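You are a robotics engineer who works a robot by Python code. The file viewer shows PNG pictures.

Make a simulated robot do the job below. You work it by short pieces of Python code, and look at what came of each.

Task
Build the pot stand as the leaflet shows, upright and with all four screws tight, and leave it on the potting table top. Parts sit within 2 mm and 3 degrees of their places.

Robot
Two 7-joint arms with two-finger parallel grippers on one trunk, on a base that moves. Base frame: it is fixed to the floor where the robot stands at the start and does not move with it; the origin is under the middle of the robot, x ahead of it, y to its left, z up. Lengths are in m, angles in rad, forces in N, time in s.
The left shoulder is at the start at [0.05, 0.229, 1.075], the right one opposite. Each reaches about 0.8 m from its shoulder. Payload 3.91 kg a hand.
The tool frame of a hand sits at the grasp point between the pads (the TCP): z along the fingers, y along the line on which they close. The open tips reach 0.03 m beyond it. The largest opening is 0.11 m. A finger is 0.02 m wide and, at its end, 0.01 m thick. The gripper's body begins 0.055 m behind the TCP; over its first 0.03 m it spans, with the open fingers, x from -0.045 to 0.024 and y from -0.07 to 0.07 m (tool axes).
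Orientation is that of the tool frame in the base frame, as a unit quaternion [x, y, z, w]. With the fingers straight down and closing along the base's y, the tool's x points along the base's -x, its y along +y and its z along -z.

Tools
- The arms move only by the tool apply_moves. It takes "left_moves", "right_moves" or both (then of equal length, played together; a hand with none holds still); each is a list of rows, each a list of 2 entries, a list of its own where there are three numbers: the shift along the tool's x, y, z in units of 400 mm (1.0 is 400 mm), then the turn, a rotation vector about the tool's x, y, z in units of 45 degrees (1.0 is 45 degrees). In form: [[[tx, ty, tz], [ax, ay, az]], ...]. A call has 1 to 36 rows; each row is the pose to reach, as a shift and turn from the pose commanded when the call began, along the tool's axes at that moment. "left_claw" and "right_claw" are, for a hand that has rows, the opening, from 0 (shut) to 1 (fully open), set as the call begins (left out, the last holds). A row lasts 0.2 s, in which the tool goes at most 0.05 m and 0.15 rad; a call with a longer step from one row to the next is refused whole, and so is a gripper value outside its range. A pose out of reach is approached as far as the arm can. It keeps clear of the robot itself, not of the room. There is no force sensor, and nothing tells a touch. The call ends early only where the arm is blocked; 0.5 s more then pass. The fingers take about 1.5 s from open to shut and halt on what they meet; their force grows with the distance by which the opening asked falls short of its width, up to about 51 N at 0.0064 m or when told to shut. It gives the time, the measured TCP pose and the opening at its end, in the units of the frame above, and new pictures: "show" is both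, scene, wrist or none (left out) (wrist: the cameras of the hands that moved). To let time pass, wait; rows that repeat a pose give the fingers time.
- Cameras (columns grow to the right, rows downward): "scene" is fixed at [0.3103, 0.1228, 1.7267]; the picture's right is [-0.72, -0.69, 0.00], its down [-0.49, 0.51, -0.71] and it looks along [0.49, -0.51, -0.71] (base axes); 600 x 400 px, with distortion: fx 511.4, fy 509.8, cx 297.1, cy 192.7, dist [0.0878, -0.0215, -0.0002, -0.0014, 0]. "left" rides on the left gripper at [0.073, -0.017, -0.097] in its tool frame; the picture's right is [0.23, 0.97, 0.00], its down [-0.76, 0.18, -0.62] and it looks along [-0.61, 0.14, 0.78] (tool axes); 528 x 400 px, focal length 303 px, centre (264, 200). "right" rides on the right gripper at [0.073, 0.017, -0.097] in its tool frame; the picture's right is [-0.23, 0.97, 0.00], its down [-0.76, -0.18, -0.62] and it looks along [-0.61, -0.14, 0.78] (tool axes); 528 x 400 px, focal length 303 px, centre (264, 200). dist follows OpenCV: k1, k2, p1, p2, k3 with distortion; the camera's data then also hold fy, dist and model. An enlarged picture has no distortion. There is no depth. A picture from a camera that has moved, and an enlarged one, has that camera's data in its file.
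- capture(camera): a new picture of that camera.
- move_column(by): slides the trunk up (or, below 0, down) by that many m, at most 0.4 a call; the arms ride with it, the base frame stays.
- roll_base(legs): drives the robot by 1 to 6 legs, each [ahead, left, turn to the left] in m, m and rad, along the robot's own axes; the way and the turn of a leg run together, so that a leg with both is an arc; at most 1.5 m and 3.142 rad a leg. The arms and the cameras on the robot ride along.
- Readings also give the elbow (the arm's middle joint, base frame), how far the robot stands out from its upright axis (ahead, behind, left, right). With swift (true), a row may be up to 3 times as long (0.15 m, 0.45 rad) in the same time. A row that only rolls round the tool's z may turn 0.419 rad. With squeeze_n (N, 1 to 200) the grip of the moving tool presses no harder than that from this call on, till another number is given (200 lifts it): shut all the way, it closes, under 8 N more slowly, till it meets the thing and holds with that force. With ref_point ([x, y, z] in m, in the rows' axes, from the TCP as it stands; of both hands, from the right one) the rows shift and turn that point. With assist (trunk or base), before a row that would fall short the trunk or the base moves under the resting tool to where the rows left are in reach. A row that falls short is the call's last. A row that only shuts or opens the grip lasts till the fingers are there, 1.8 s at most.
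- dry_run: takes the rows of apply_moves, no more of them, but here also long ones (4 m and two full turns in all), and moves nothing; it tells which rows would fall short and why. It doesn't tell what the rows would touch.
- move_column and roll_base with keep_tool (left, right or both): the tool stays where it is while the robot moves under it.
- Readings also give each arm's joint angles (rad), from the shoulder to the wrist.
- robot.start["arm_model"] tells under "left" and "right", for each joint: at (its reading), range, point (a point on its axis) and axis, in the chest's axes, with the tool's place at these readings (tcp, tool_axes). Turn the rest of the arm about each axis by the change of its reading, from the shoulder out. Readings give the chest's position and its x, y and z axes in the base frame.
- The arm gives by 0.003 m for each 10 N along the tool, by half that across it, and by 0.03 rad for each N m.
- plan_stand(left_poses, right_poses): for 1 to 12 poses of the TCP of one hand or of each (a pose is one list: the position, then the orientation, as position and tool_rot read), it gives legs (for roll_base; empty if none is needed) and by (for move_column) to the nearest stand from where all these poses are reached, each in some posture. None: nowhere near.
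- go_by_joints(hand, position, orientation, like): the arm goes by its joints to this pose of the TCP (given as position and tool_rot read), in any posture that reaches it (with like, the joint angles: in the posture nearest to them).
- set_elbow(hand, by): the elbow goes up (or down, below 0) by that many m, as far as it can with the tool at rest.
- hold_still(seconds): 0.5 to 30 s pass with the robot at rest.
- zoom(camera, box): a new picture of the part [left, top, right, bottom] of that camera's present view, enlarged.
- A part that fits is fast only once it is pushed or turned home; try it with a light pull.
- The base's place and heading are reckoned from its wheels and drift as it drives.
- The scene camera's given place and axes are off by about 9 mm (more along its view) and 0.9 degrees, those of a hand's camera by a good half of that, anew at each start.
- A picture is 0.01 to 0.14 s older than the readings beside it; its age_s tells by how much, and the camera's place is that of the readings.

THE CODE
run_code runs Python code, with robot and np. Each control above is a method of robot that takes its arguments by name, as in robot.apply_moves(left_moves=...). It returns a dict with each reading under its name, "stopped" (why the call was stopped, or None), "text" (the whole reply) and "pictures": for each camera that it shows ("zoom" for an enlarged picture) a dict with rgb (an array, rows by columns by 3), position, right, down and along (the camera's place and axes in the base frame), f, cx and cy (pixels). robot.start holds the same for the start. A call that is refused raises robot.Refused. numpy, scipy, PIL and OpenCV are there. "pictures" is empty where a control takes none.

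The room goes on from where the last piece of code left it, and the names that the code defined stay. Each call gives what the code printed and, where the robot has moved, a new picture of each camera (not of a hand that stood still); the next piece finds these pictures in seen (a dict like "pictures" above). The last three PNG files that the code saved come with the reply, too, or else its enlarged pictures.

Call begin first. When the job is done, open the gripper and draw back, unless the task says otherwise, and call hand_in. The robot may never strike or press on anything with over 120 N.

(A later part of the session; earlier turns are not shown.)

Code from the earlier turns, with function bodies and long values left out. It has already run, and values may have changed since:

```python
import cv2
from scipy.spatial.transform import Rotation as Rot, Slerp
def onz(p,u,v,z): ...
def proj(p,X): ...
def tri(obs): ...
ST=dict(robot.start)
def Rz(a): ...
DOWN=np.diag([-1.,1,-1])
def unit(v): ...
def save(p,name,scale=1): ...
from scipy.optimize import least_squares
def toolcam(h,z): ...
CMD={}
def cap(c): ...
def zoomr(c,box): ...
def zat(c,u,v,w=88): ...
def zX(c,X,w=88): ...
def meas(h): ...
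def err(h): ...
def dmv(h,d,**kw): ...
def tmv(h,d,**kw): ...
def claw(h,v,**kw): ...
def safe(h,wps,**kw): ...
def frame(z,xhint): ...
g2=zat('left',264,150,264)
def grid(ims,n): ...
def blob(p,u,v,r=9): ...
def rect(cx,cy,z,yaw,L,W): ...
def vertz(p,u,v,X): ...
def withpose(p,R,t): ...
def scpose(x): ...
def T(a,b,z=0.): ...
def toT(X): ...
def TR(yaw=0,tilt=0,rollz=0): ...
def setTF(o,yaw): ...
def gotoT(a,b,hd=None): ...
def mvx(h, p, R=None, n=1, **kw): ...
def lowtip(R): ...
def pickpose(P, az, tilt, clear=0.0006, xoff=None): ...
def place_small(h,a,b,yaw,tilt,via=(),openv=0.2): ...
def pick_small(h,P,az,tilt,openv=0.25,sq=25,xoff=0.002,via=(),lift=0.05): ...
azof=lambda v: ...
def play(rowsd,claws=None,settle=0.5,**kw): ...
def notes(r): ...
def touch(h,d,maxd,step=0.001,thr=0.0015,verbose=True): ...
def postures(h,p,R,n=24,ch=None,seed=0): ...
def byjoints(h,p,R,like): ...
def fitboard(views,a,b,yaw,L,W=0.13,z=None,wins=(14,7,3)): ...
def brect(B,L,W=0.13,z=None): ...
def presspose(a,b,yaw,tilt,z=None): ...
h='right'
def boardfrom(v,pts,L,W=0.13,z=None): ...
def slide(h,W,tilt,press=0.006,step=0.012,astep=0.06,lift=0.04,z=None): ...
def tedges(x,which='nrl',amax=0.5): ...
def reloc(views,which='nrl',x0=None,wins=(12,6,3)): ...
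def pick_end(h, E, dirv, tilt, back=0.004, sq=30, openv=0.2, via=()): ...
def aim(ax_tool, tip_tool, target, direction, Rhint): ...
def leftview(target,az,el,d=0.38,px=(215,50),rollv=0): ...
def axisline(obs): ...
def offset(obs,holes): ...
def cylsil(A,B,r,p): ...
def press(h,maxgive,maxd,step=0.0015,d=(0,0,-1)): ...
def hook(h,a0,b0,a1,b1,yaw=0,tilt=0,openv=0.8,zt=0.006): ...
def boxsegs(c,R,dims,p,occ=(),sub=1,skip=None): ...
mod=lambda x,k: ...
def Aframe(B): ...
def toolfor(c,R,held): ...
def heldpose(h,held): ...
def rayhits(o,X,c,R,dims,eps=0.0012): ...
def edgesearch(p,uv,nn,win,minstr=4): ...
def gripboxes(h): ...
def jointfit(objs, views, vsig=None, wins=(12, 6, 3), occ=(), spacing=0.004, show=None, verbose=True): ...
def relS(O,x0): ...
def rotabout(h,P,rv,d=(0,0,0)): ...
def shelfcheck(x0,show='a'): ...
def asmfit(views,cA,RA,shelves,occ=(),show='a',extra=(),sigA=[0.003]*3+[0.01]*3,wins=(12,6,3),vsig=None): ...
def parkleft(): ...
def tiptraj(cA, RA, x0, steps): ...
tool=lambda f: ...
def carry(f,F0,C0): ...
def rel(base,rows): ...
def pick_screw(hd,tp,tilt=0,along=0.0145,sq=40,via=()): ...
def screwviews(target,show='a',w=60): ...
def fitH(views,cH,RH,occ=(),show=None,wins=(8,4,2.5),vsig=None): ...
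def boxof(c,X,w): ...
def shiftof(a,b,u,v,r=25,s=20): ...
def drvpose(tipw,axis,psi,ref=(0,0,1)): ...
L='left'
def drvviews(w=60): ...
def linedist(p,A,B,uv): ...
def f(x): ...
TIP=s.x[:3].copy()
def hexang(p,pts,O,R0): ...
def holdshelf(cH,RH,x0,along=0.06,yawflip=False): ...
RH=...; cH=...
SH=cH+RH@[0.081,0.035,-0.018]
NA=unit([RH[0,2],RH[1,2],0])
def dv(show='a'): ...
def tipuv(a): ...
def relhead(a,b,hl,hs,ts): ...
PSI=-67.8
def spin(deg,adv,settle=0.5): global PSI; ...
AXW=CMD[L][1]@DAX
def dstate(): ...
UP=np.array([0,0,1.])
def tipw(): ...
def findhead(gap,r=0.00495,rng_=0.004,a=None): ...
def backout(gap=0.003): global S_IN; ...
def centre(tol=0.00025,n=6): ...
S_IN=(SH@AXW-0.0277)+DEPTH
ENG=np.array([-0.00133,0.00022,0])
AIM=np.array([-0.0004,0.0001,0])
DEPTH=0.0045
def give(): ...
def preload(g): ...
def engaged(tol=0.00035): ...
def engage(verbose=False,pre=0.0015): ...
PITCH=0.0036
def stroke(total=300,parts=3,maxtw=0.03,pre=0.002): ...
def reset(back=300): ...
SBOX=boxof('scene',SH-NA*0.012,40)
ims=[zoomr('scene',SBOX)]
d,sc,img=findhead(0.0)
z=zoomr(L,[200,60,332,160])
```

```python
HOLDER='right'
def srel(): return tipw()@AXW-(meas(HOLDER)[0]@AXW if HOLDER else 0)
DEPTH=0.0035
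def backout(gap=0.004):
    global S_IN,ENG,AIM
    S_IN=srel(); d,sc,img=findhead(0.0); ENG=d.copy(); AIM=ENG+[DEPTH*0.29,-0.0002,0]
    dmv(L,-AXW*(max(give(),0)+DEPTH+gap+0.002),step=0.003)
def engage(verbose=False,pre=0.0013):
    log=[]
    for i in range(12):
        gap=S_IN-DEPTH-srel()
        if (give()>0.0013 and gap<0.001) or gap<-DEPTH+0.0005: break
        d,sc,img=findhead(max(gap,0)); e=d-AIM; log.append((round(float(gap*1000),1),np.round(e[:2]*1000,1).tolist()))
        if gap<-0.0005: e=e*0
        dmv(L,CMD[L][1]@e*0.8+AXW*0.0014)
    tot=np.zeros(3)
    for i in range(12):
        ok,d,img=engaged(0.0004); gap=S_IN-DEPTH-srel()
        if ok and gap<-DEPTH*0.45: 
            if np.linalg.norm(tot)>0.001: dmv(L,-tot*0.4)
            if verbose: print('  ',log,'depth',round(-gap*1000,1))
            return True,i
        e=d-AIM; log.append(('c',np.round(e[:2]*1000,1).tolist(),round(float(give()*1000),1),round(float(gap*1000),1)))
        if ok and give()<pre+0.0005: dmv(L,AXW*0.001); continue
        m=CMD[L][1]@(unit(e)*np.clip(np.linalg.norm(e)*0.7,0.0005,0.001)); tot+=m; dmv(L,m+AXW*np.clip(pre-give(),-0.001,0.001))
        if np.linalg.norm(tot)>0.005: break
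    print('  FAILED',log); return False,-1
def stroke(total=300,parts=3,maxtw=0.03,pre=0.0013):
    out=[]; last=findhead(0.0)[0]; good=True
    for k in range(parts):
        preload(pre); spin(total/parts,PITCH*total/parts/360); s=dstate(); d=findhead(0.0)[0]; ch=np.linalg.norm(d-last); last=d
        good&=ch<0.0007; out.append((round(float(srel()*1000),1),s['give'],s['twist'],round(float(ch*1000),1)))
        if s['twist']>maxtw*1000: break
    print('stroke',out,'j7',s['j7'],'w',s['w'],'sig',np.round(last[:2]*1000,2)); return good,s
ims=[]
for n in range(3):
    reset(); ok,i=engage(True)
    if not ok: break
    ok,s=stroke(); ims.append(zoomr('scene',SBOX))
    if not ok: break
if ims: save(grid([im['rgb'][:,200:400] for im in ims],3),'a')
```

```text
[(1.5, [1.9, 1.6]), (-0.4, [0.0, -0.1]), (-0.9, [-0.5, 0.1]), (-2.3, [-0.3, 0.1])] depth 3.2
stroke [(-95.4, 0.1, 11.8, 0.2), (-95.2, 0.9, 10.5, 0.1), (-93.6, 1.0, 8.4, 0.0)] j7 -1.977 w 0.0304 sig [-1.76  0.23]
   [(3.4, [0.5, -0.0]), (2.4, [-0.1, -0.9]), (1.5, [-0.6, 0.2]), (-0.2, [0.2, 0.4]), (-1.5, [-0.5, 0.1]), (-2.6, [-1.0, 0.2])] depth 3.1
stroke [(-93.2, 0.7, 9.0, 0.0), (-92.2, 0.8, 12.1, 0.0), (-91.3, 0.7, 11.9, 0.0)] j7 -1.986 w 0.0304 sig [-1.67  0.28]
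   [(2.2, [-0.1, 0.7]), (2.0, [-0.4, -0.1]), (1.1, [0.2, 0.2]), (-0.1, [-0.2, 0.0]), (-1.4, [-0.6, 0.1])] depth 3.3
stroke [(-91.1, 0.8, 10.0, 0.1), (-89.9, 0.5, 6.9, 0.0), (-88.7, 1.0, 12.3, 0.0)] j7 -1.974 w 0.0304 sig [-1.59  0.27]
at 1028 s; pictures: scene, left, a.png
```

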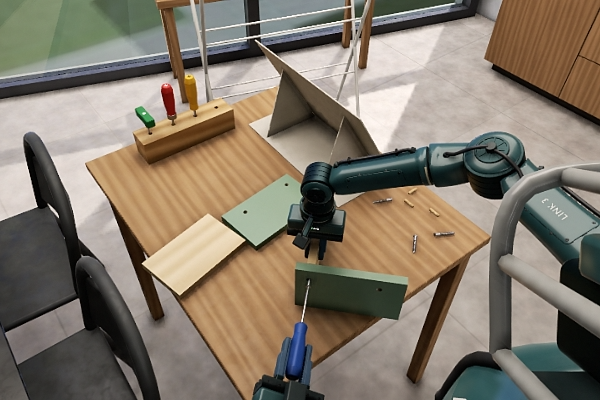

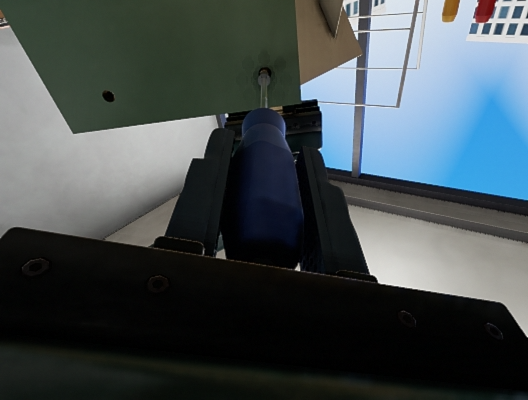

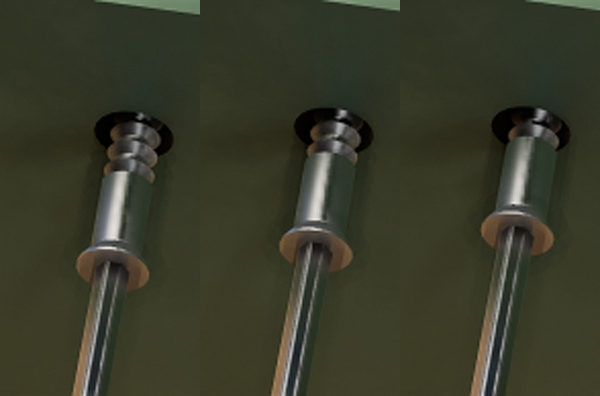

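```python
PITCH=0.003
def run(n,maxtw=0.028):
    ims=[]
    for k in range(n):
        reset(); ok,i=engage()
        if not ok: break
        ok,s=stroke(maxtw=maxtw); ims.append(zoomr('scene',SBOX))
        if not ok or s['twist']>maxtw*1000: break
    if ims: save(grid([im['rgb'][:,180:420] for im in ims],6),'a')
run(5)
```

```text
stroke [(-87.3, 0.5, 17.9, 0.1), (-87.2, 1.7, 22.3, 0.0), (-86.8, 0.4, 16.8, 0.0)] j7 -1.951 w 0.0304 sig [-1.43  0.3 ]
stroke [(-86.1, 0.4, 16.2, 0.1), (-85.9, 1.4, 17.8, 0.0), (-85.0, 1.2, 18.8, 0.0)] j7 -1.965 w 0.0304 sig [-1.25  0.31]
stroke [(-84.1, 1.0, 21.1, 0.1), (-83.2, 0.9, 28.1, 0.1)] j7 -0.211 w 0.0304 sig [-1.1   0.32]
at 1110 s; pictures: scene, left, a.png
```

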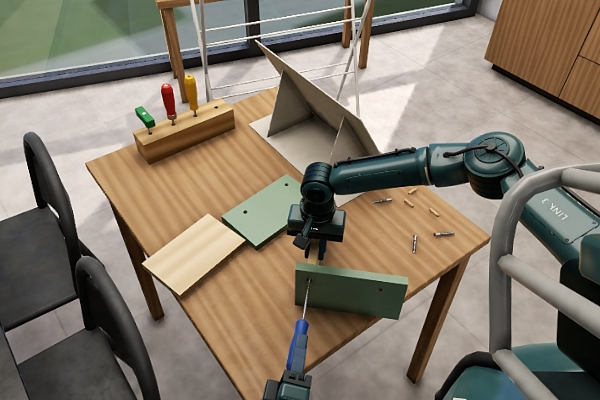

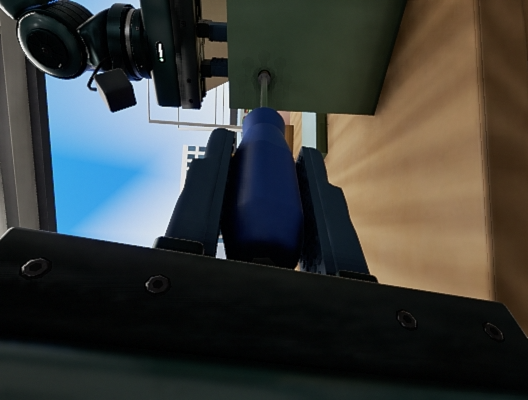

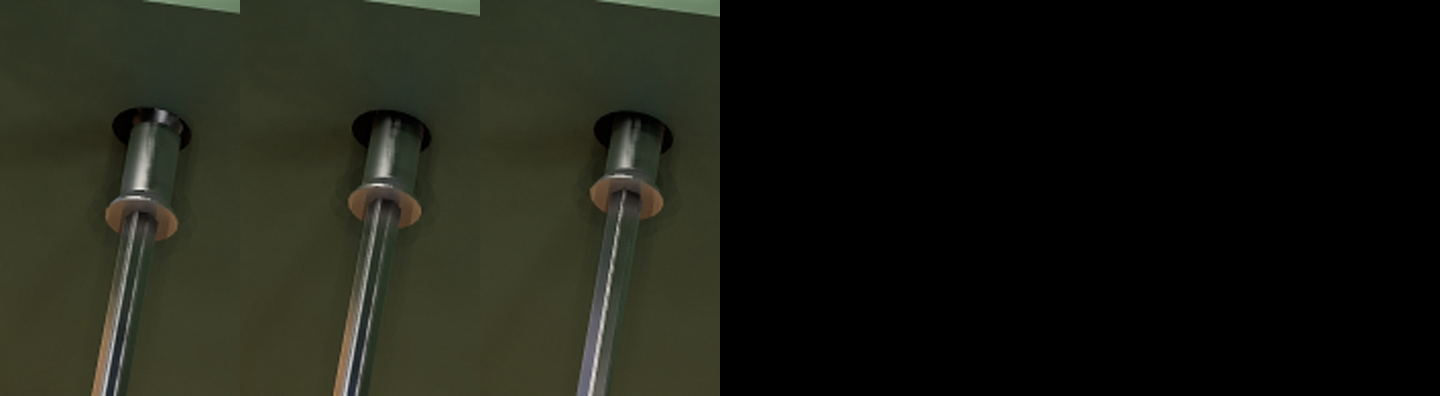

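```python
stroke(100,1,maxtw=0.06); print(err(h)); run(3,maxtw=0.055); print(err(h))
save(grid([zoomr(L,[230,45,296,95]),zoomr(L,[200,60,332,160])],2),'b')
```

```text
stroke [(-83.0, 1.6, 25.7, 0.1)] j7 -1.969 w 0.0302 sig [-1.24  0.28]
(array([ 1.7037, -1.628 ,  0.1677]), array([ 7.8453, -8.9927,  1.7362]))
stroke [(-82.2, 1.1, 27.8, 0.1), (-81.3, 0.7, 23.3, 0.2), (-79.8, 1.1, 29.9, 0.2)] j7 -1.957 w 0.0304 sig [-1.05  0.26]
stroke [(-80.1, 0.8, 22.2, 0.2), (-78.5, 0.3, 19.3, 0.6), (-77.5, 1.4, 21.3, 0.2)] j7 -1.958 w 0.0304 sig [-1.42  0.16]
stroke [(-77.1, 0.5, 35.0, 0.2), (-77.0, 1.7, 32.5, 0.0), (-75.8, 1.2, 29.4, 0.0)] j7 -1.95 w 0.0305 sig [-1.08  0.21]
(array([ 1.6704, -0.5106,  0.4416]), array([ 8.6816, -9.2651,  3.3768]))
at 1205 s; pictures: scene, left, a.png, b.png
```

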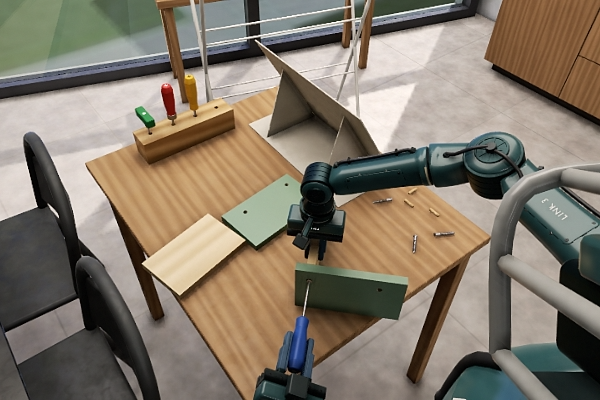

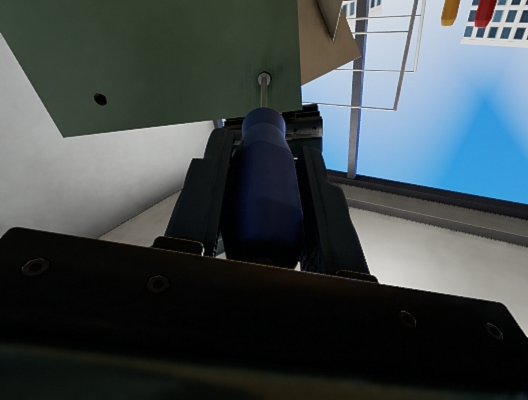

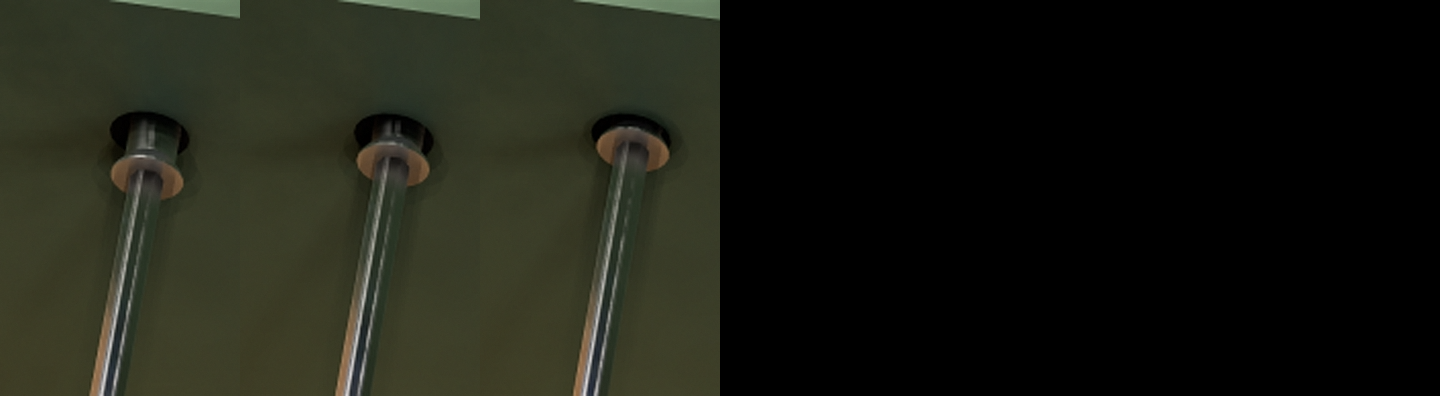

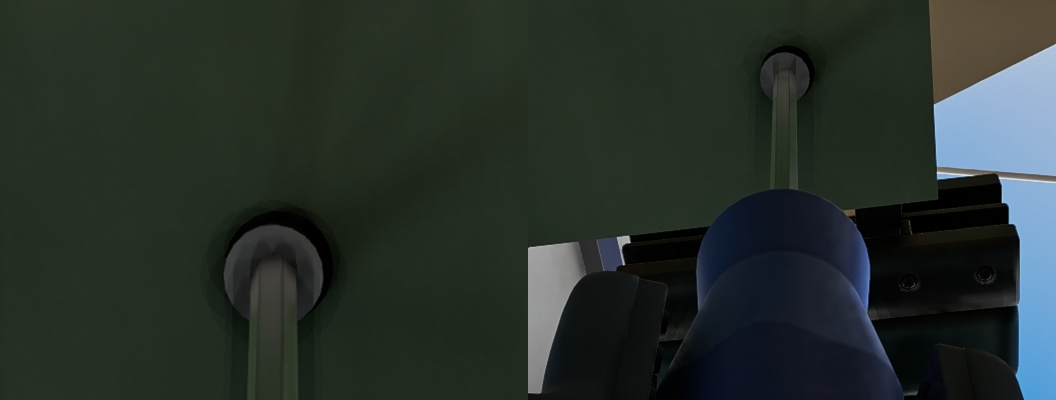

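```python
def fine(total,stepdeg,maxtw,pre=0.0013):
    out=[];ims=[]
    for k in range(int(total/stepdeg)):
        if k%2==0: preload(pre)
        spin(stepdeg,PITCH*stepdeg/360); s=dstate(); out.append((s['psi'],round(float(srel()*1000),1),s['twist'],s['w']))
        a=zoomr(L,[230,45,296,95])['rgb'][190:400,200:350]; b=zoomr('scene',SBOX)['rgb'][60:270,255:405]; ims.append(np.vstack([cv2.convertScaleAbs(a,alpha=2),cv2.convertScaleAbs(b,alpha=1.5)]))
        if s['twist']>maxtw*1000: break
    print(out); save(grid(ims,12),'a'); return s
reset(); ok,i=engage(True)
if ok: s=fine(300,30,0.05)
```

```text
FAILED [(5.4, [1.2, -0.4]), (3.4, [0.7, 0.6]), (2.8, [-0.5, -0.3]), (1.0, [0.0, 0.0]), (-0.2, [-0.2, 0.1]), (-1.5, [-1.0, -0.7]), (-1.6, [-1.0, -0.7]), ('c', [-1.0, -0.7], 1.7, -1.9), ('c', [-1.0, -0.7], 1.0, -2.2), ('c', [-1.0, -0.6], 1.4, -1.9), ('c', [-0.9, -0.5], 1.1, -2.2), ('c', [-0.1, 0.3], 0.1, -3.5), ('c', [-0.1, 0.3], 1.1, -3.4), ('c', [-0.1, 0.3], 1.0, -3.5), ('c', [-0.1, 0.3], 1.6, -3.4), ('c', [-0.1, 0.3], 1.2, -3.3), ('c', [-0.1, 0.3], 1.4, -3.5), ('c', [-0.1, 0.4], 1.3, -3.5), ('c', [-0.0, 0.4], 1.9, -2.9)]
at 1233 s; pictures: scene, left, 2974_zoom.png, 2981_zoom.png, 2988_zoom.png
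```

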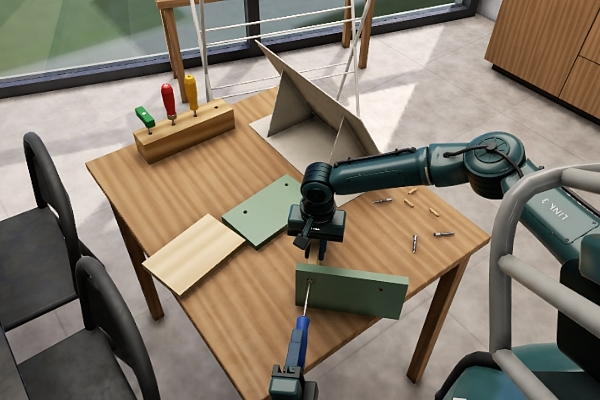

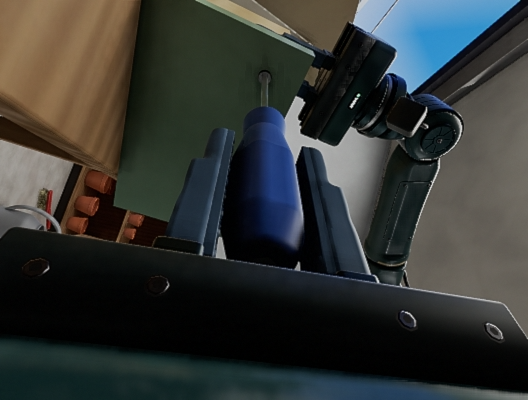

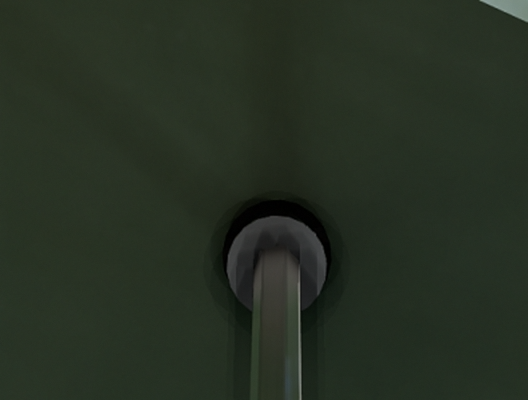

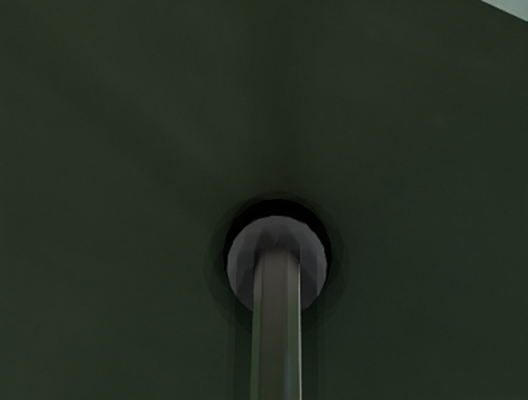

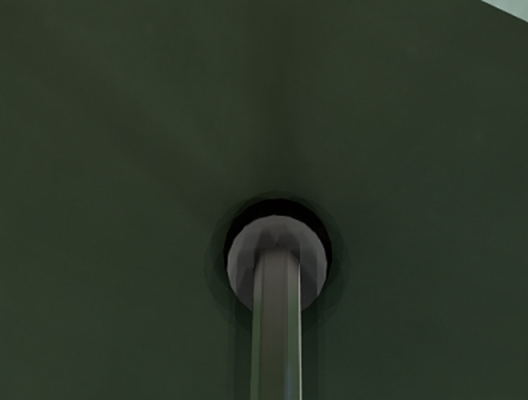

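```python
def relax():
    e=tipw()-(CMD[L][0]+CMD[L][1]@TIP); e-=AXW*(e@AXW); dmv(L,e); return np.round(e*1000,1)
def backout(gap=0.004):
    global S_IN,ENG,AIM,UNW
    tw=dstate()['twist']; UNW=float(np.degrees(max(tw,0)/1000)+1.0); spin(-UNW,0)
    S_IN=srel(); d,sc,img=findhead(0.0); ENG=d.copy(); AIM=ENG+[DEPTH*0.29,-0.0002,0]
    dmv(L,-AXW*(max(give(),0)+DEPTH+gap+0.002),step=0.003)
PSI0=-97.8
def reset():
    backout(0.004); back=60*np.floor((PSI-PSI0+8)/60); spin(-back,0)
def engage(verbose=False,pre=0.0013):
    log=[]
    for i in range(12):
        gap=S_IN-DEPTH-srel()
        if (give()>0.0013 and gap<0.001) or gap<-DEPTH+0.0005: break
        d,sc,img=findhead(max(gap,0)); e=d-AIM; log.append((round(float(gap*1000),1),np.round(e[:2]*1000,1).tolist()))
        if gap<-0.0005: e=e*0
        dmv(L,CMD[L][1]@e*0.8+AXW*0.0014)
    tot=np.zeros(3)
    for i in range(12):
        d,sc,img=findhead(0.0); gap=S_IN-DEPTH-srel(); dd=d-ENG
        if (np.linalg.norm(dd)<0.0004 and gap<-DEPTH*0.55) or (abs(dd[1])<0.0006 and gap<-DEPTH*0.9):
            if np.linalg.norm(tot)>0.001: relax()
            if verbose: print('  ',log,'depth',round(-gap*1000,1))
            return True,i
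        e=d-AIM; log.append(('c',np.round(e[:2]*1000,1).tolist(),round(float(give()*1000),1),round(float(gap*1000),1)))
        if np.linalg.norm(dd)<0.0004 and give()<pre+0.0005: dmv(L,AXW*0.001); continue
        m=CMD[L][1]@(unit(e)*np.clip(np.linalg.norm(e)*0.7,0.0005,0.001)); tot+=m; dmv(L,m+AXW*np.clip(pre-give(),-0.001,0.001))
        if np.linalg.norm(tot)>0.005: break
    print('  FAILED',log); return False,-1
print(relax(),relax(),dstate()); s=fine(300,30,0.05)
```

```text
[ 1.   0.7 -3.1] [-0.1 -0.   0.5] {'psi': -98, 'tip': [-0.6, -0.5, 0.6], 'give': 0.8, 'twist': 28.9, 'j7': 2.534, 'w': 0.0305}
[(-68, -75.7, 33.9, 0.0304), (-38, -75.8, 36.5, 0.0304), (-8, -75.4, 33.0, 0.0304), (22, -74.5, 33.7, 0.0306), (52, -74.2, 28.7, 0.0306), (82, -73.7, 31.8, 0.0304), (112, -73.1, 16.0, 0.0268), (142, -72.6, 33.9, 0.0268), (172, -71.8, 29.7, 0.0268), (202, -72.8, 34.3, 0.0268)]
at 1257 s; pictures: scene, left, a.png
```

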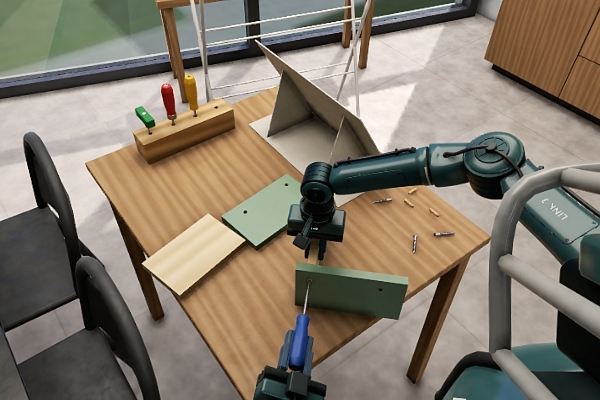

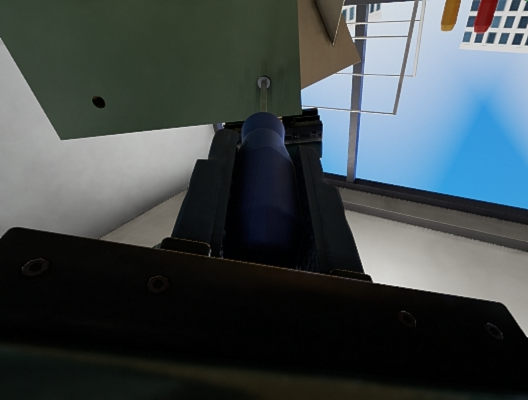

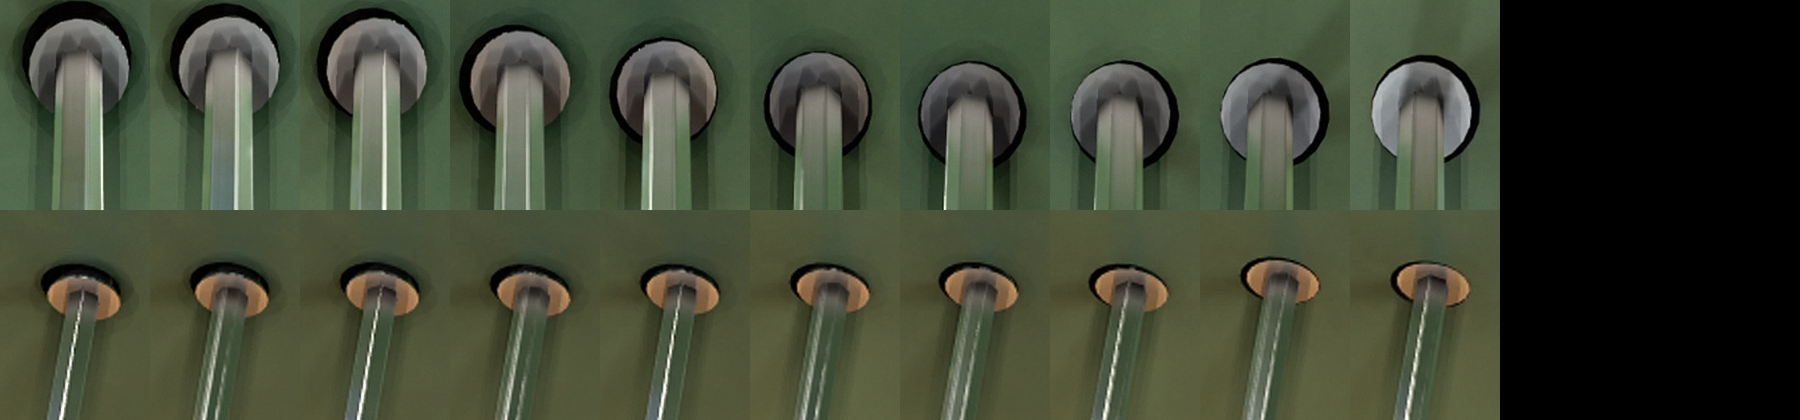

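```python
spin(-2.5,0); dmv(L,-AXW*0.004,step=0.002); print(dstate()); dmv(L,-AXW*0.041,step=0.006)
zs0=zoomr('scene',SBOX)
claw(h,0.4); dmv(h,[0,0,0.085],step=0.02); 
safe(h,[(SH-NA*0.065+[0,0,0.125],Rz(azof(NA))@DOWN)],claw=1)
spin(-(PSI-90),0); k90=drvviews(88); k90b=cap(h)
spin(-90,0); k0=drvviews(88); k0b=cap(h)
save(grid([k90[0],k90[1],k90b,k0[0],k0[1],k0b],3),'a'); print(PSI,ST['left_grip_width'])
```

```text
{'psi': 200, 'tip': [1.0, -3.3, 1.6], 'give': -0.0, 'twist': -2.4, 'j7': -1.894, 'w': 0.0269}
0.0 0.0268
at 1273 s; pictures: scene, right, left, a.png
```

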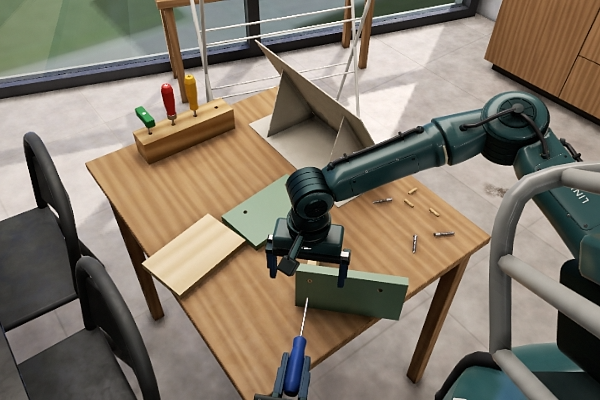

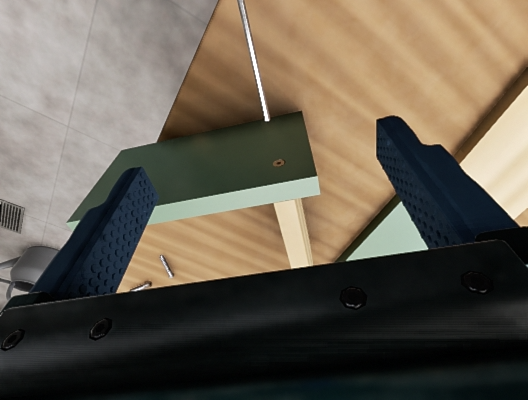

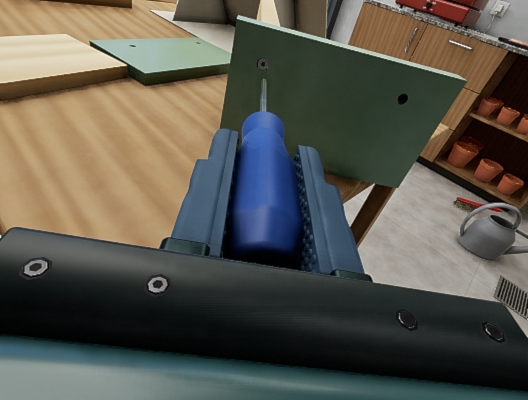

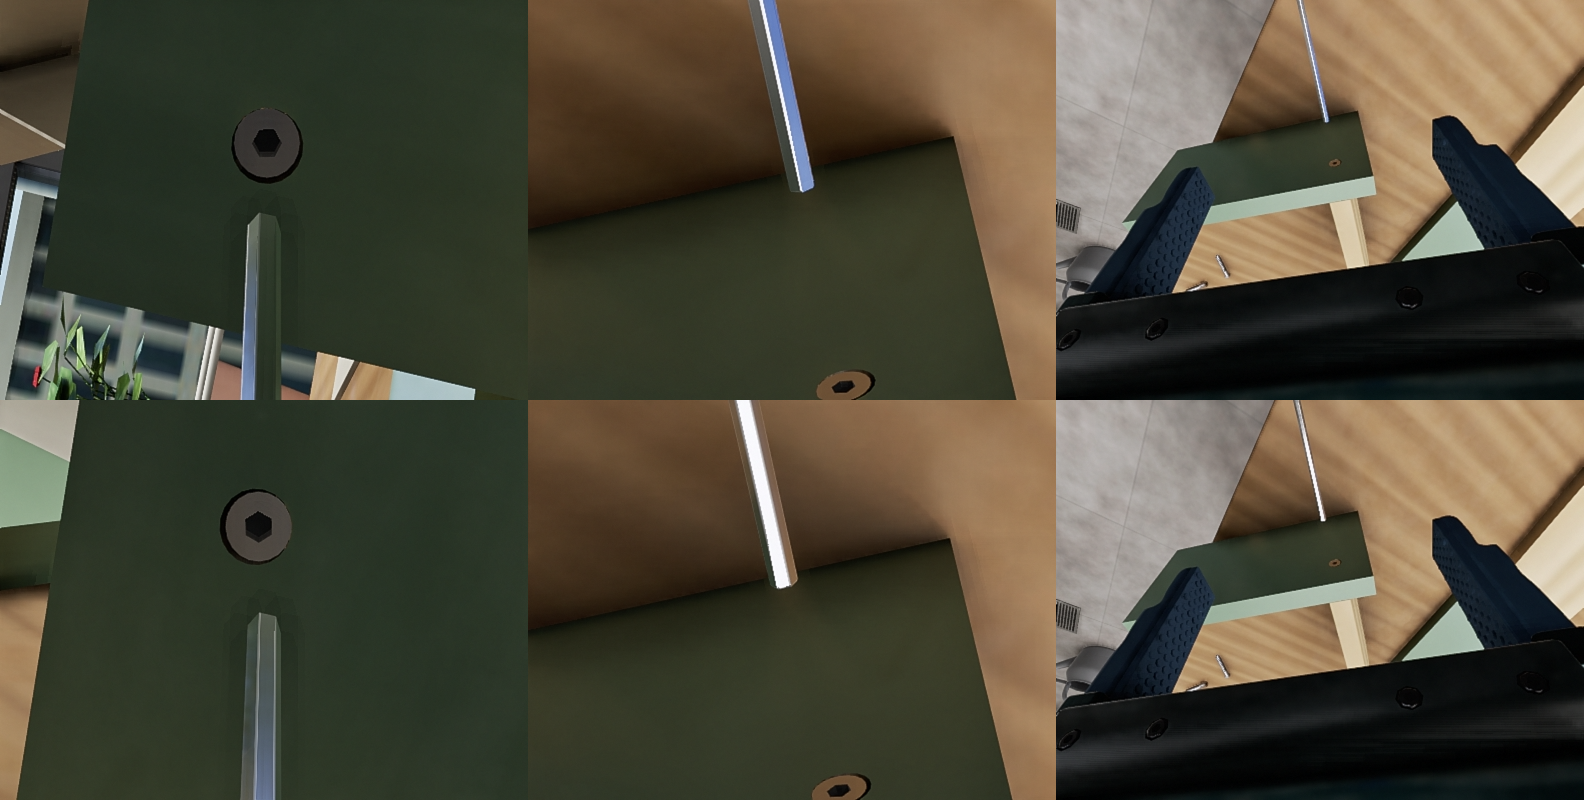

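```python
def calib_tip(obsT,x0):
    def f(x):
        tip=x[:3]; ax=unit([x[3],x[4],1]); o=[]
        for k,l0,l1,r0,r1 in obsT:
            tc=toolcam(L,k[0]); o+=list((proj(tc,tip)-l0)/1.0)+[linedist(tc,tip,tip-ax*0.03,l1)/1.0]
            pm,Rm=k[2]; X=pm+Rm@tip+x[5:8]; o+=list((proj(k[1],X)-r0)/2.5)+[linedist(k[1],X,X-Rm@ax*0.03,r1)/2.5]
        o+=list((x[5:8]-[-0.0009,0.0005,0])/0.001)+[(tip-ax*tip[2])[1]/0.0004]
        return np.array(o)
    s=least_squares(f,x0,x_scale=0.001); print(s.x*1000,np.round(s.fun,1)); return s.x[:3].copy(),unit([s.x[3],s.x[4],1])
TIP,DAX=calib_tip([(k90,(264,227.5),(261.5,399),(274,188),(237,0)),(k0,(264,228),(261,399),(258,185),(219,0))],[0,0,0.15,0,0,0,0,0])
print('axis at TCP',(TIP-DAX*TIP[2])*1000)
def hexmean(a): 
    a=np.array(a); return float(np.degrees(np.angle(np.mean(np.exp(6j*np.arctan2(a[:,1],a[:,0])))))/6)
a=hexang(toolcam(L,k0[0]),[(248,226),(260,212),(275,214),(280,230)],TIP,frame(DAX,[1,0,0])); print('driver vertices',np.degrees(np.arctan2(a[:,1],a[:,0]))%60,hexmean(a))
HD=tri([(k90[0],267,143),(k0[0],258.5,126.5)])[0]; R0=frame(AXW,[0,0,1])
a=hexang(k0[0],[(258,111),(272,118),(272,134),(258,142),(245,134),(245,118)],HD,R0); a-=a.mean(0); print('socket',hexmean(a),RH.T@(HD-SH)*1000)
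```

```text
[ -3.85     0.4445 155.0096   4.923    1.4295  -0.5135   0.7209  -0.0184] [ 0.2  0.2 -0.5  0.6 -0.2  0.6  0.2 -0.3  0.   0.4 -0.   0.5  0.4  0.2 -0.   0.6]
axis at TCP [-4.6131  0.2229  0.002 ]
driver vertices [22.5548 31.4318 25.4331 24.472 ] 25.91617185757664
socket -13.300949434481964 [ 0.6904 -0.2695 -1.8577]
at 1273 s; pictures: none, as the robot has not moved
```

```python
def regrip_driver(shift,hexv):
    global TIP
    pm,Rm=meas(L); X=pm+Rm@(TIP-DAX*0.06)+[-0.0005,0.0007,0]; ax=Rm@DAX
    R=frame(np.array([0,0,-1.])+ax*ax[2],-ax); G=X-R@[0,0,0.018]
    safe(h,[(G+[0,0,0.06],R)],claw=0.25); mvx(h,G+[0,0,0.03],R); mvx(h,G,R,step=0.01,n=2)
    v=zat(h,255,150,200); w=claw(h,0,squeeze_n=200); print('shaft width',w,err(h),err(L))
    if not 0.001<w<0.006: raise RuntimeError('no shaft')
    claw(L,0.33); tmv(L,shift,step=0.003); print('left',claw(L,0,squeeze_n=200)); claw(h,0.3); dmv(h,[0,0,0.07],step=0.015); TIP=TIP-np.array(shift)
    return v
spin(-26-PSI,0); dmv(L,-AXW*0.01)
v=regrip_driver([-0.005,0,0],26)
safe(h,[(tipw()-NA*0.02+[0,0,0.125],Rz(azof(NA))@DOWN)],claw=1)
spin(90-PSI,0); k90=drvviews(88); spin(-90,0); k0=drvviews(88)
save(grid([k90[0],k90[1],v,k0[0],k0[1]],3),'a'); print(ST['left_grip_width'])
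```

```text
shaft width 0.003 (array([ 1.5105, -0.3755,  0.4061]), array([-0.8853, -3.1133,  1.49  ])) (array([ 0.4871, -0.2314,  0.6386]), array([ 0.1492, -2.8082,  3.248 ]))
left 0.027
0.0269
at 1300 s; pictures: scene, right, left, a.png
```

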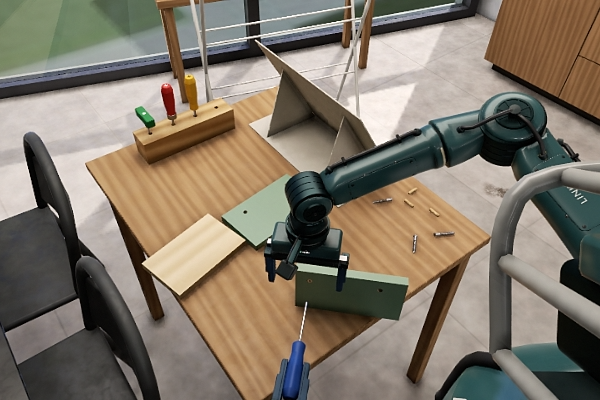

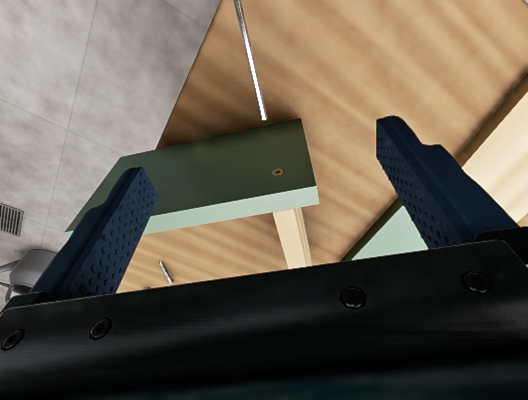

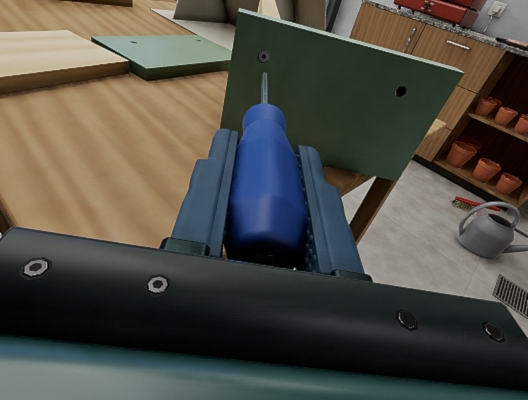

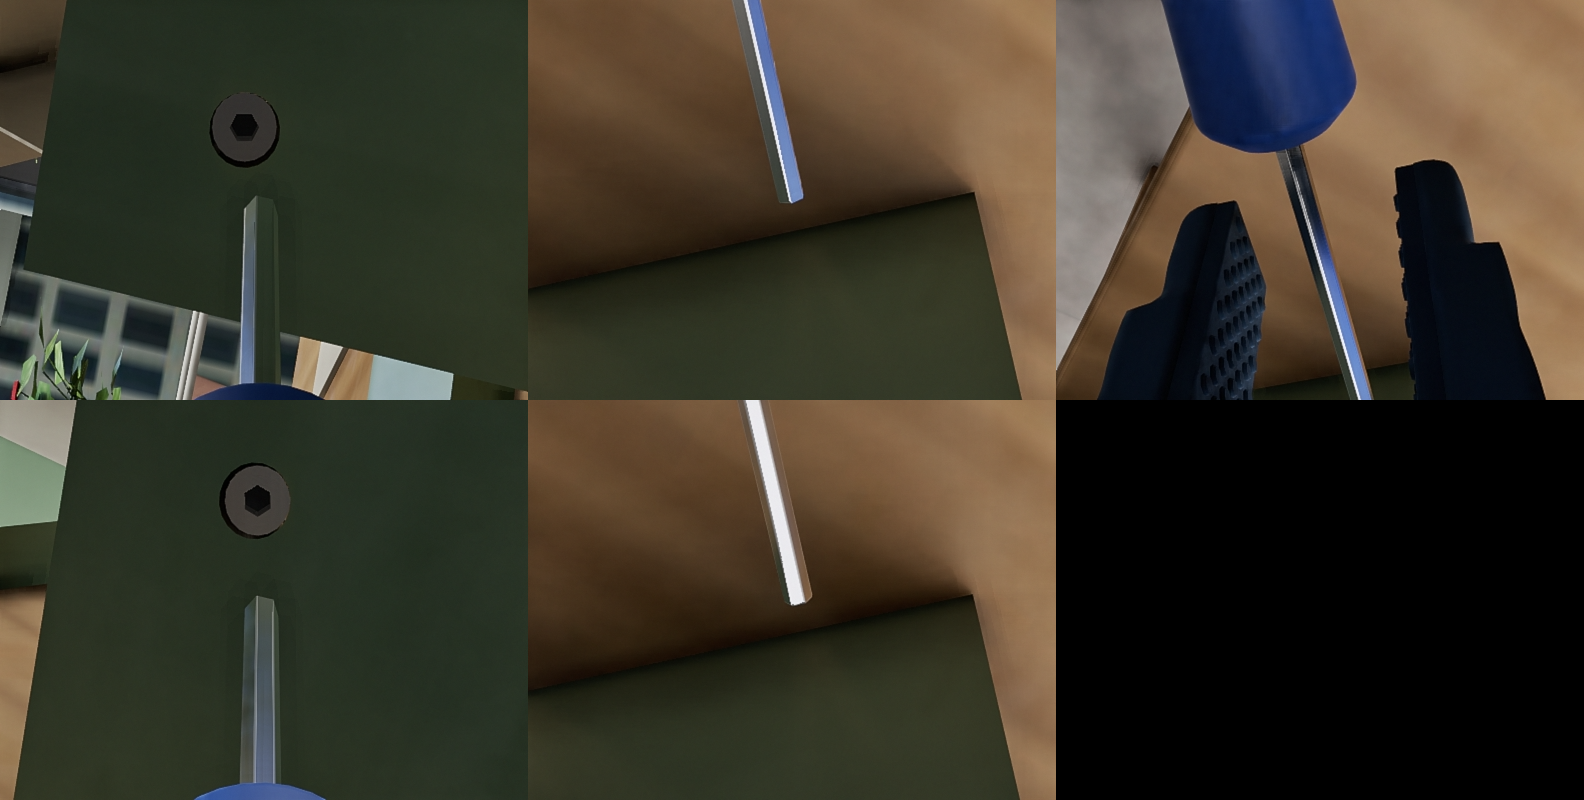

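```python
TIP,DAX=calib_tip([(k90,(261,211.5),(259.5,380),(263,200),(219,0)),(k0,(261.5,212),(260,380),(271,201),(227,0))],[0,0,0.15,0,0,0,0,0])
print('axis at TCP',(TIP-DAX*TIP[2])*1000)
a=hexang(toolcam(L,k0[0]),[(245,209),(257,196),(273,199),(277,214)],TIP,frame(DAX,[1,0,0])); HEXD=hexmean(a); print('driver',HEXD)
R0=frame(NA,[0,0,1]); a=hexang(k0[0],[(257,85),(271,92),(271,108),(257,116),(244,108),(244,92)],SH,R0); a-=a.mean(0); HEXS=hexmean(a); print('socket',HEXS)
dmv(h,[0,0,0.02]); holdshelf(cH,RH,0.081)
def drvocc(): 
    pm,Rm=meas(L); return gripboxes(L)+[(pm+Rm@[0,0,0.02],Rm,[0.036,0.036,0.12]),(pm+Rm@[0,0,0.115],Rm,[0.007,0.007,0.085])]
def locateH():
    global cH,RH,NA
    cH,RH=fitH([cap(L),zX(L,cH,200)],cH,RH,occ=drvocc()); NA=unit([RH[0,2],RH[1,2],0])
def approach(x0,out,hexs,hexd,gap=0.007):
    # bring the tip 'gap' before a head that stands 'out' from the face
    global SH,PSI,AXW,S_IN,AIM,ENG,SBOX
    SH=cH+RH@[x0,0.035,-0.018]; AXW=NA.copy(); PSI=(hexs-hexd-PSI0+5)%60+PSI0-5
    cur=np.degrees(Rot.from_matrix(frame(NA,UP).T@CMD[L][1]).as_rotvec()[2])
    safe(L,[drvpose(SH-NA*(out+gap+0.01),NA,(cur+PSI)/2),drvpose(SH-NA*(out+gap+0.004),NA,PSI)],step=0.015); mvx(L,*drvpose(SH-NA*(out+gap),NA,PSI))
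    S_IN=srel()+((SH-NA*out-tipw())@AXW)+DEPTH; AIM=np.zeros(3); ENG=np.array([-DEPTH*0.29,0.0002,0]); SBOX=boxof('scene',SH-NA*0.012,40)
locateH(); approach(0.081,0,HEXS,HEXD); print(PSI,dstate())
ok,i=engage(True); a,b=dv()
```

```text
[  1.2701  -0.3811 154.0651   3.318   -1.0026   0.5173  -0.4538   0.6145] [ 0.  -0.1  0.3  1.3  0.3 -0.4 -0.5 -0.6 -0.2 -0.6 -1.1  1.3  1.4 -1.   0.6 -0.6]
axis at TCP [ 0.7589 -0.2266  0.0009]
driver 28.36717898200352
socket -13.409889693953518
hold 0.0177 (array([ 1.0338, -1.4773,  0.264 ]), array([-0.1013,  0.6581,  3.0908])) (array([ 1.4397, -1.0203,  0.3518]), array([ 3.2029, -5.8553,  3.1053]))
joint n 252 med 0.2 inl 0.96
A moved [-1.4813  1.6555 -0.5159] [-0.0259  0.0207  0.7253]
-101.77706867595704 {'psi': -102, 'tip': [-1.1, 0.4, -7.0], 'give': -0.5, 'twist': -3.0, 'j7': 2.585, 'w': 0.0269}
   [(7.0, [2.0, -0.4]), (6.7, [0.7, -0.6]), (4.3, [0.4, 1.0]), (3.0, [0.5, 0.1]), (1.2, [0.3, 0.3]), (0.5, [-1.2, 0.1]), (-1.4, [-1.5, -0.7]), (-1.3, [-1.3, -0.5]), ('c', [-1.2, -0.5], 2.3, -0.8), ('c', [-0.5, -0.0], 0.2, -2.4)] depth 4.1
at 1325 s; pictures: scene, right, left, a.png
```

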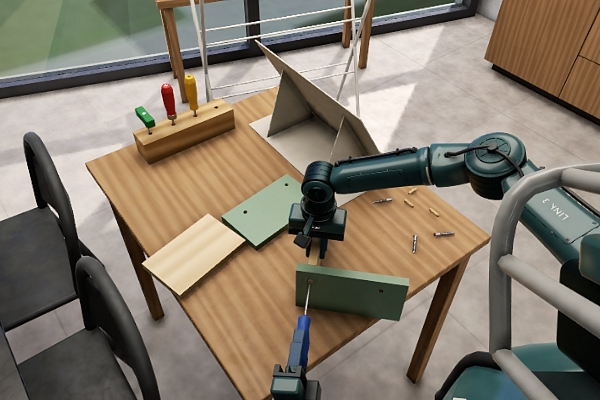

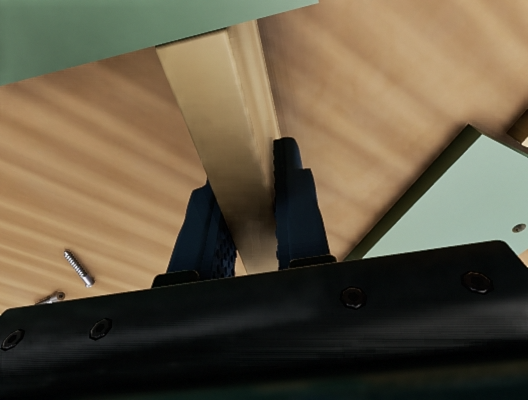

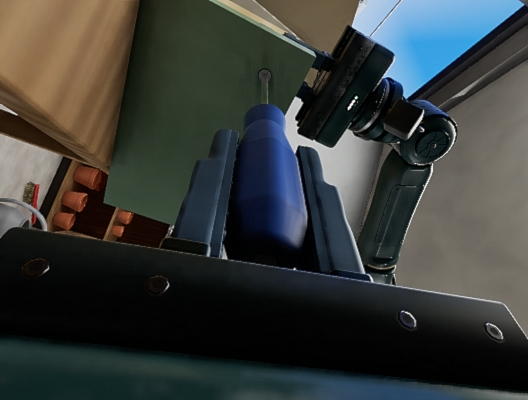

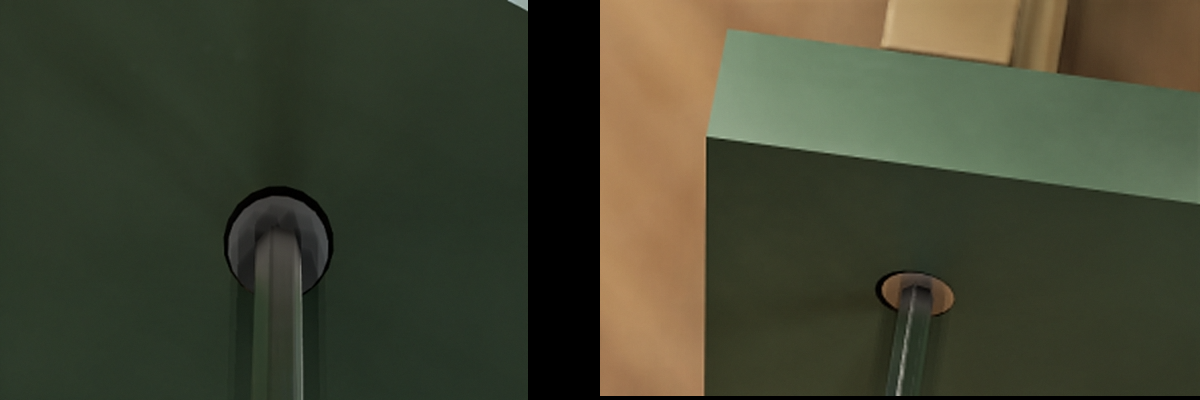

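```python
def fine(total,stepdeg,maxtw,pre=0.0015,wmax=0.0280,pics=True):
    out=[];ims=[]
    for k in range(int(total/stepdeg)):
        if k%3==0: preload(pre)
        spin(stepdeg,PITCH*stepdeg/360); s=dstate(); out.append((s['psi'],round(float(srel()*1000),1),s['twist'],s['w']))
        if pics:
            a=zoomr(L,[230,45,296,95])['rgb'][160:370,200:350]; b=zoomr('scene',SBOX)['rgb'][20:340,240:390]; ims.append(np.vstack([cv2.convertScaleAbs(a,alpha=2),cv2.convertScaleAbs(b,alpha=1.3)]))
        if s['twist']>maxtw*1000 or s['w']>wmax: break
    print(out)
    if ims: save(grid(ims[-10:],10),'a')
    return s
print(relax()); s=fine(150,15,0.05); print(err(h))
```

```text
[-0.1 -0.1 -0.8]
[(-87, -79.4, 42.2, 0.027), (-72, -78.8, 45.7, 0.0285)]
(array([ 0.8184, -0.9654,  1.1654]), array([11.5527, -9.1909,  3.5387]))
at 1330 s; pictures: scene, left, a.png
```

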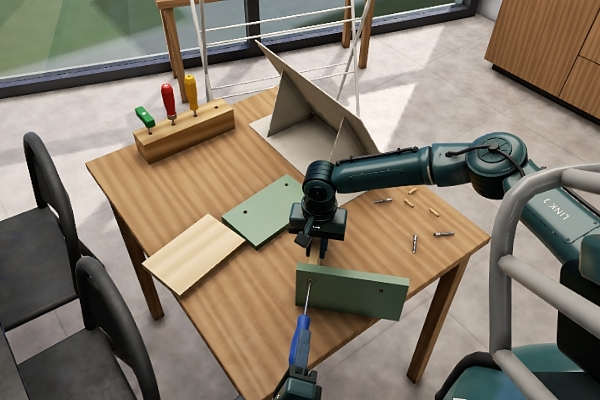

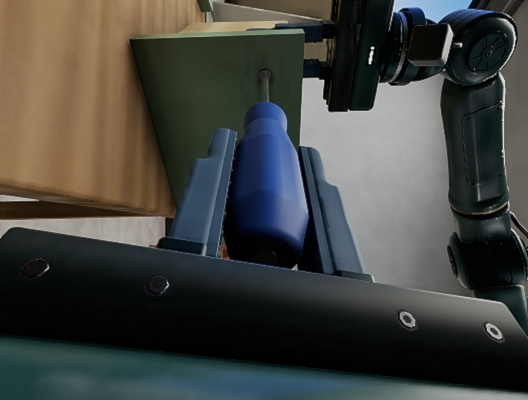

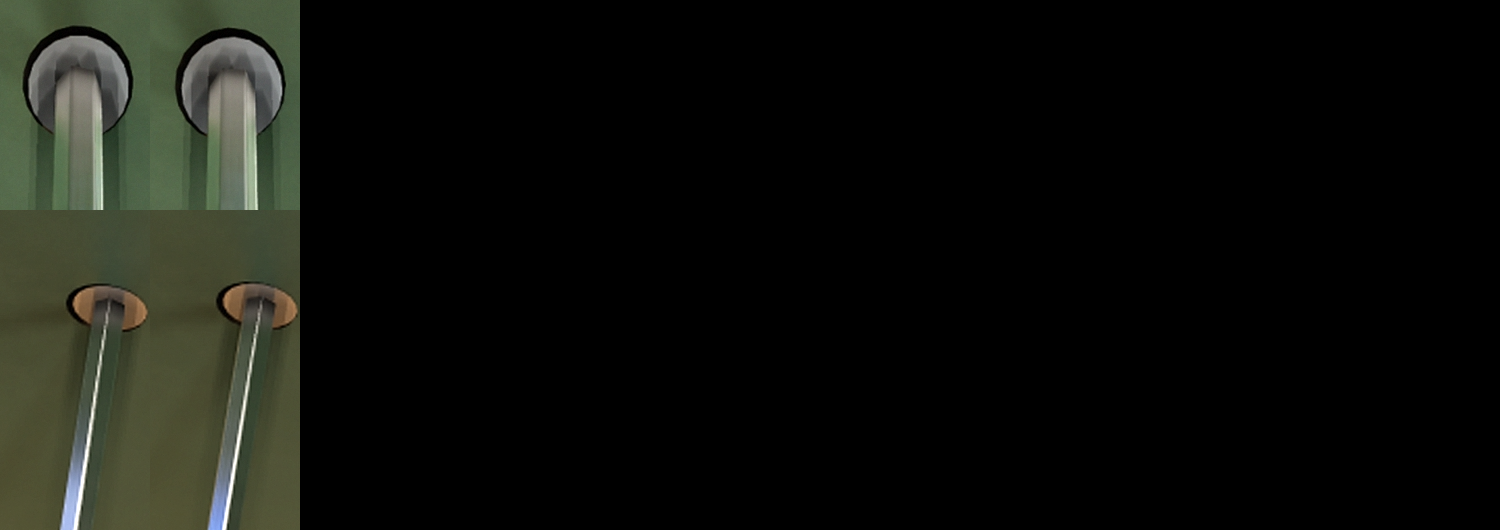

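```python
spin(-9,0); print(dstate()); spin(-5,0); print(dstate()); spin(-3,0); print(dstate())
dmv(L,-AXW*0.006,step=0.002); dmv(L,-AXW*0.04,step=0.008)
claw(h,0.4); dmv(h,[0,0,0.10],step=0.02)
safe(h,[(tipw()-NA*0.02+[0,0,0.125],Rz(azof(NA))@DOWN)],claw=1)
spin(90-PSI,0); k90=drvviews(88); spin(-90,0); k0=drvviews(88)
save(grid([k90[0],k90[1],k0[0],k0[1]],2),'a'); print(ST['left_grip_width'])
Sx=cap('scene'); print('holes',[toT(onz(Sx,u,w,0.85)) for u,w in[(215.5,107),(150.5,133),(173,124)]])
```

```text
{'psi': -81, 'tip': [0.9, -0.0, 4.2], 'give': 1.0, 'twist': -3.3, 'j7': 2.398, 'w': 0.0285}
{'psi': -86, 'tip': [2.0, -0.4, 4.4], 'give': 0.8, 'twist': -7.1, 'j7': 2.443, 'w': 0.0268}
{'psi': -89, 'tip': [0.6, 0.3, 4.2], 'give': 0.9, 'twist': -6.1, 'j7': 2.473, 'w': 0.0268}
0.0268
holes [array([0.7824, 0.2958, 0.07  ]), array([0.7819, 0.5032, 0.07  ]), array([0.7822, 0.4345, 0.07  ])]
at 1351 s; pictures: scene, right, left, a.png
```

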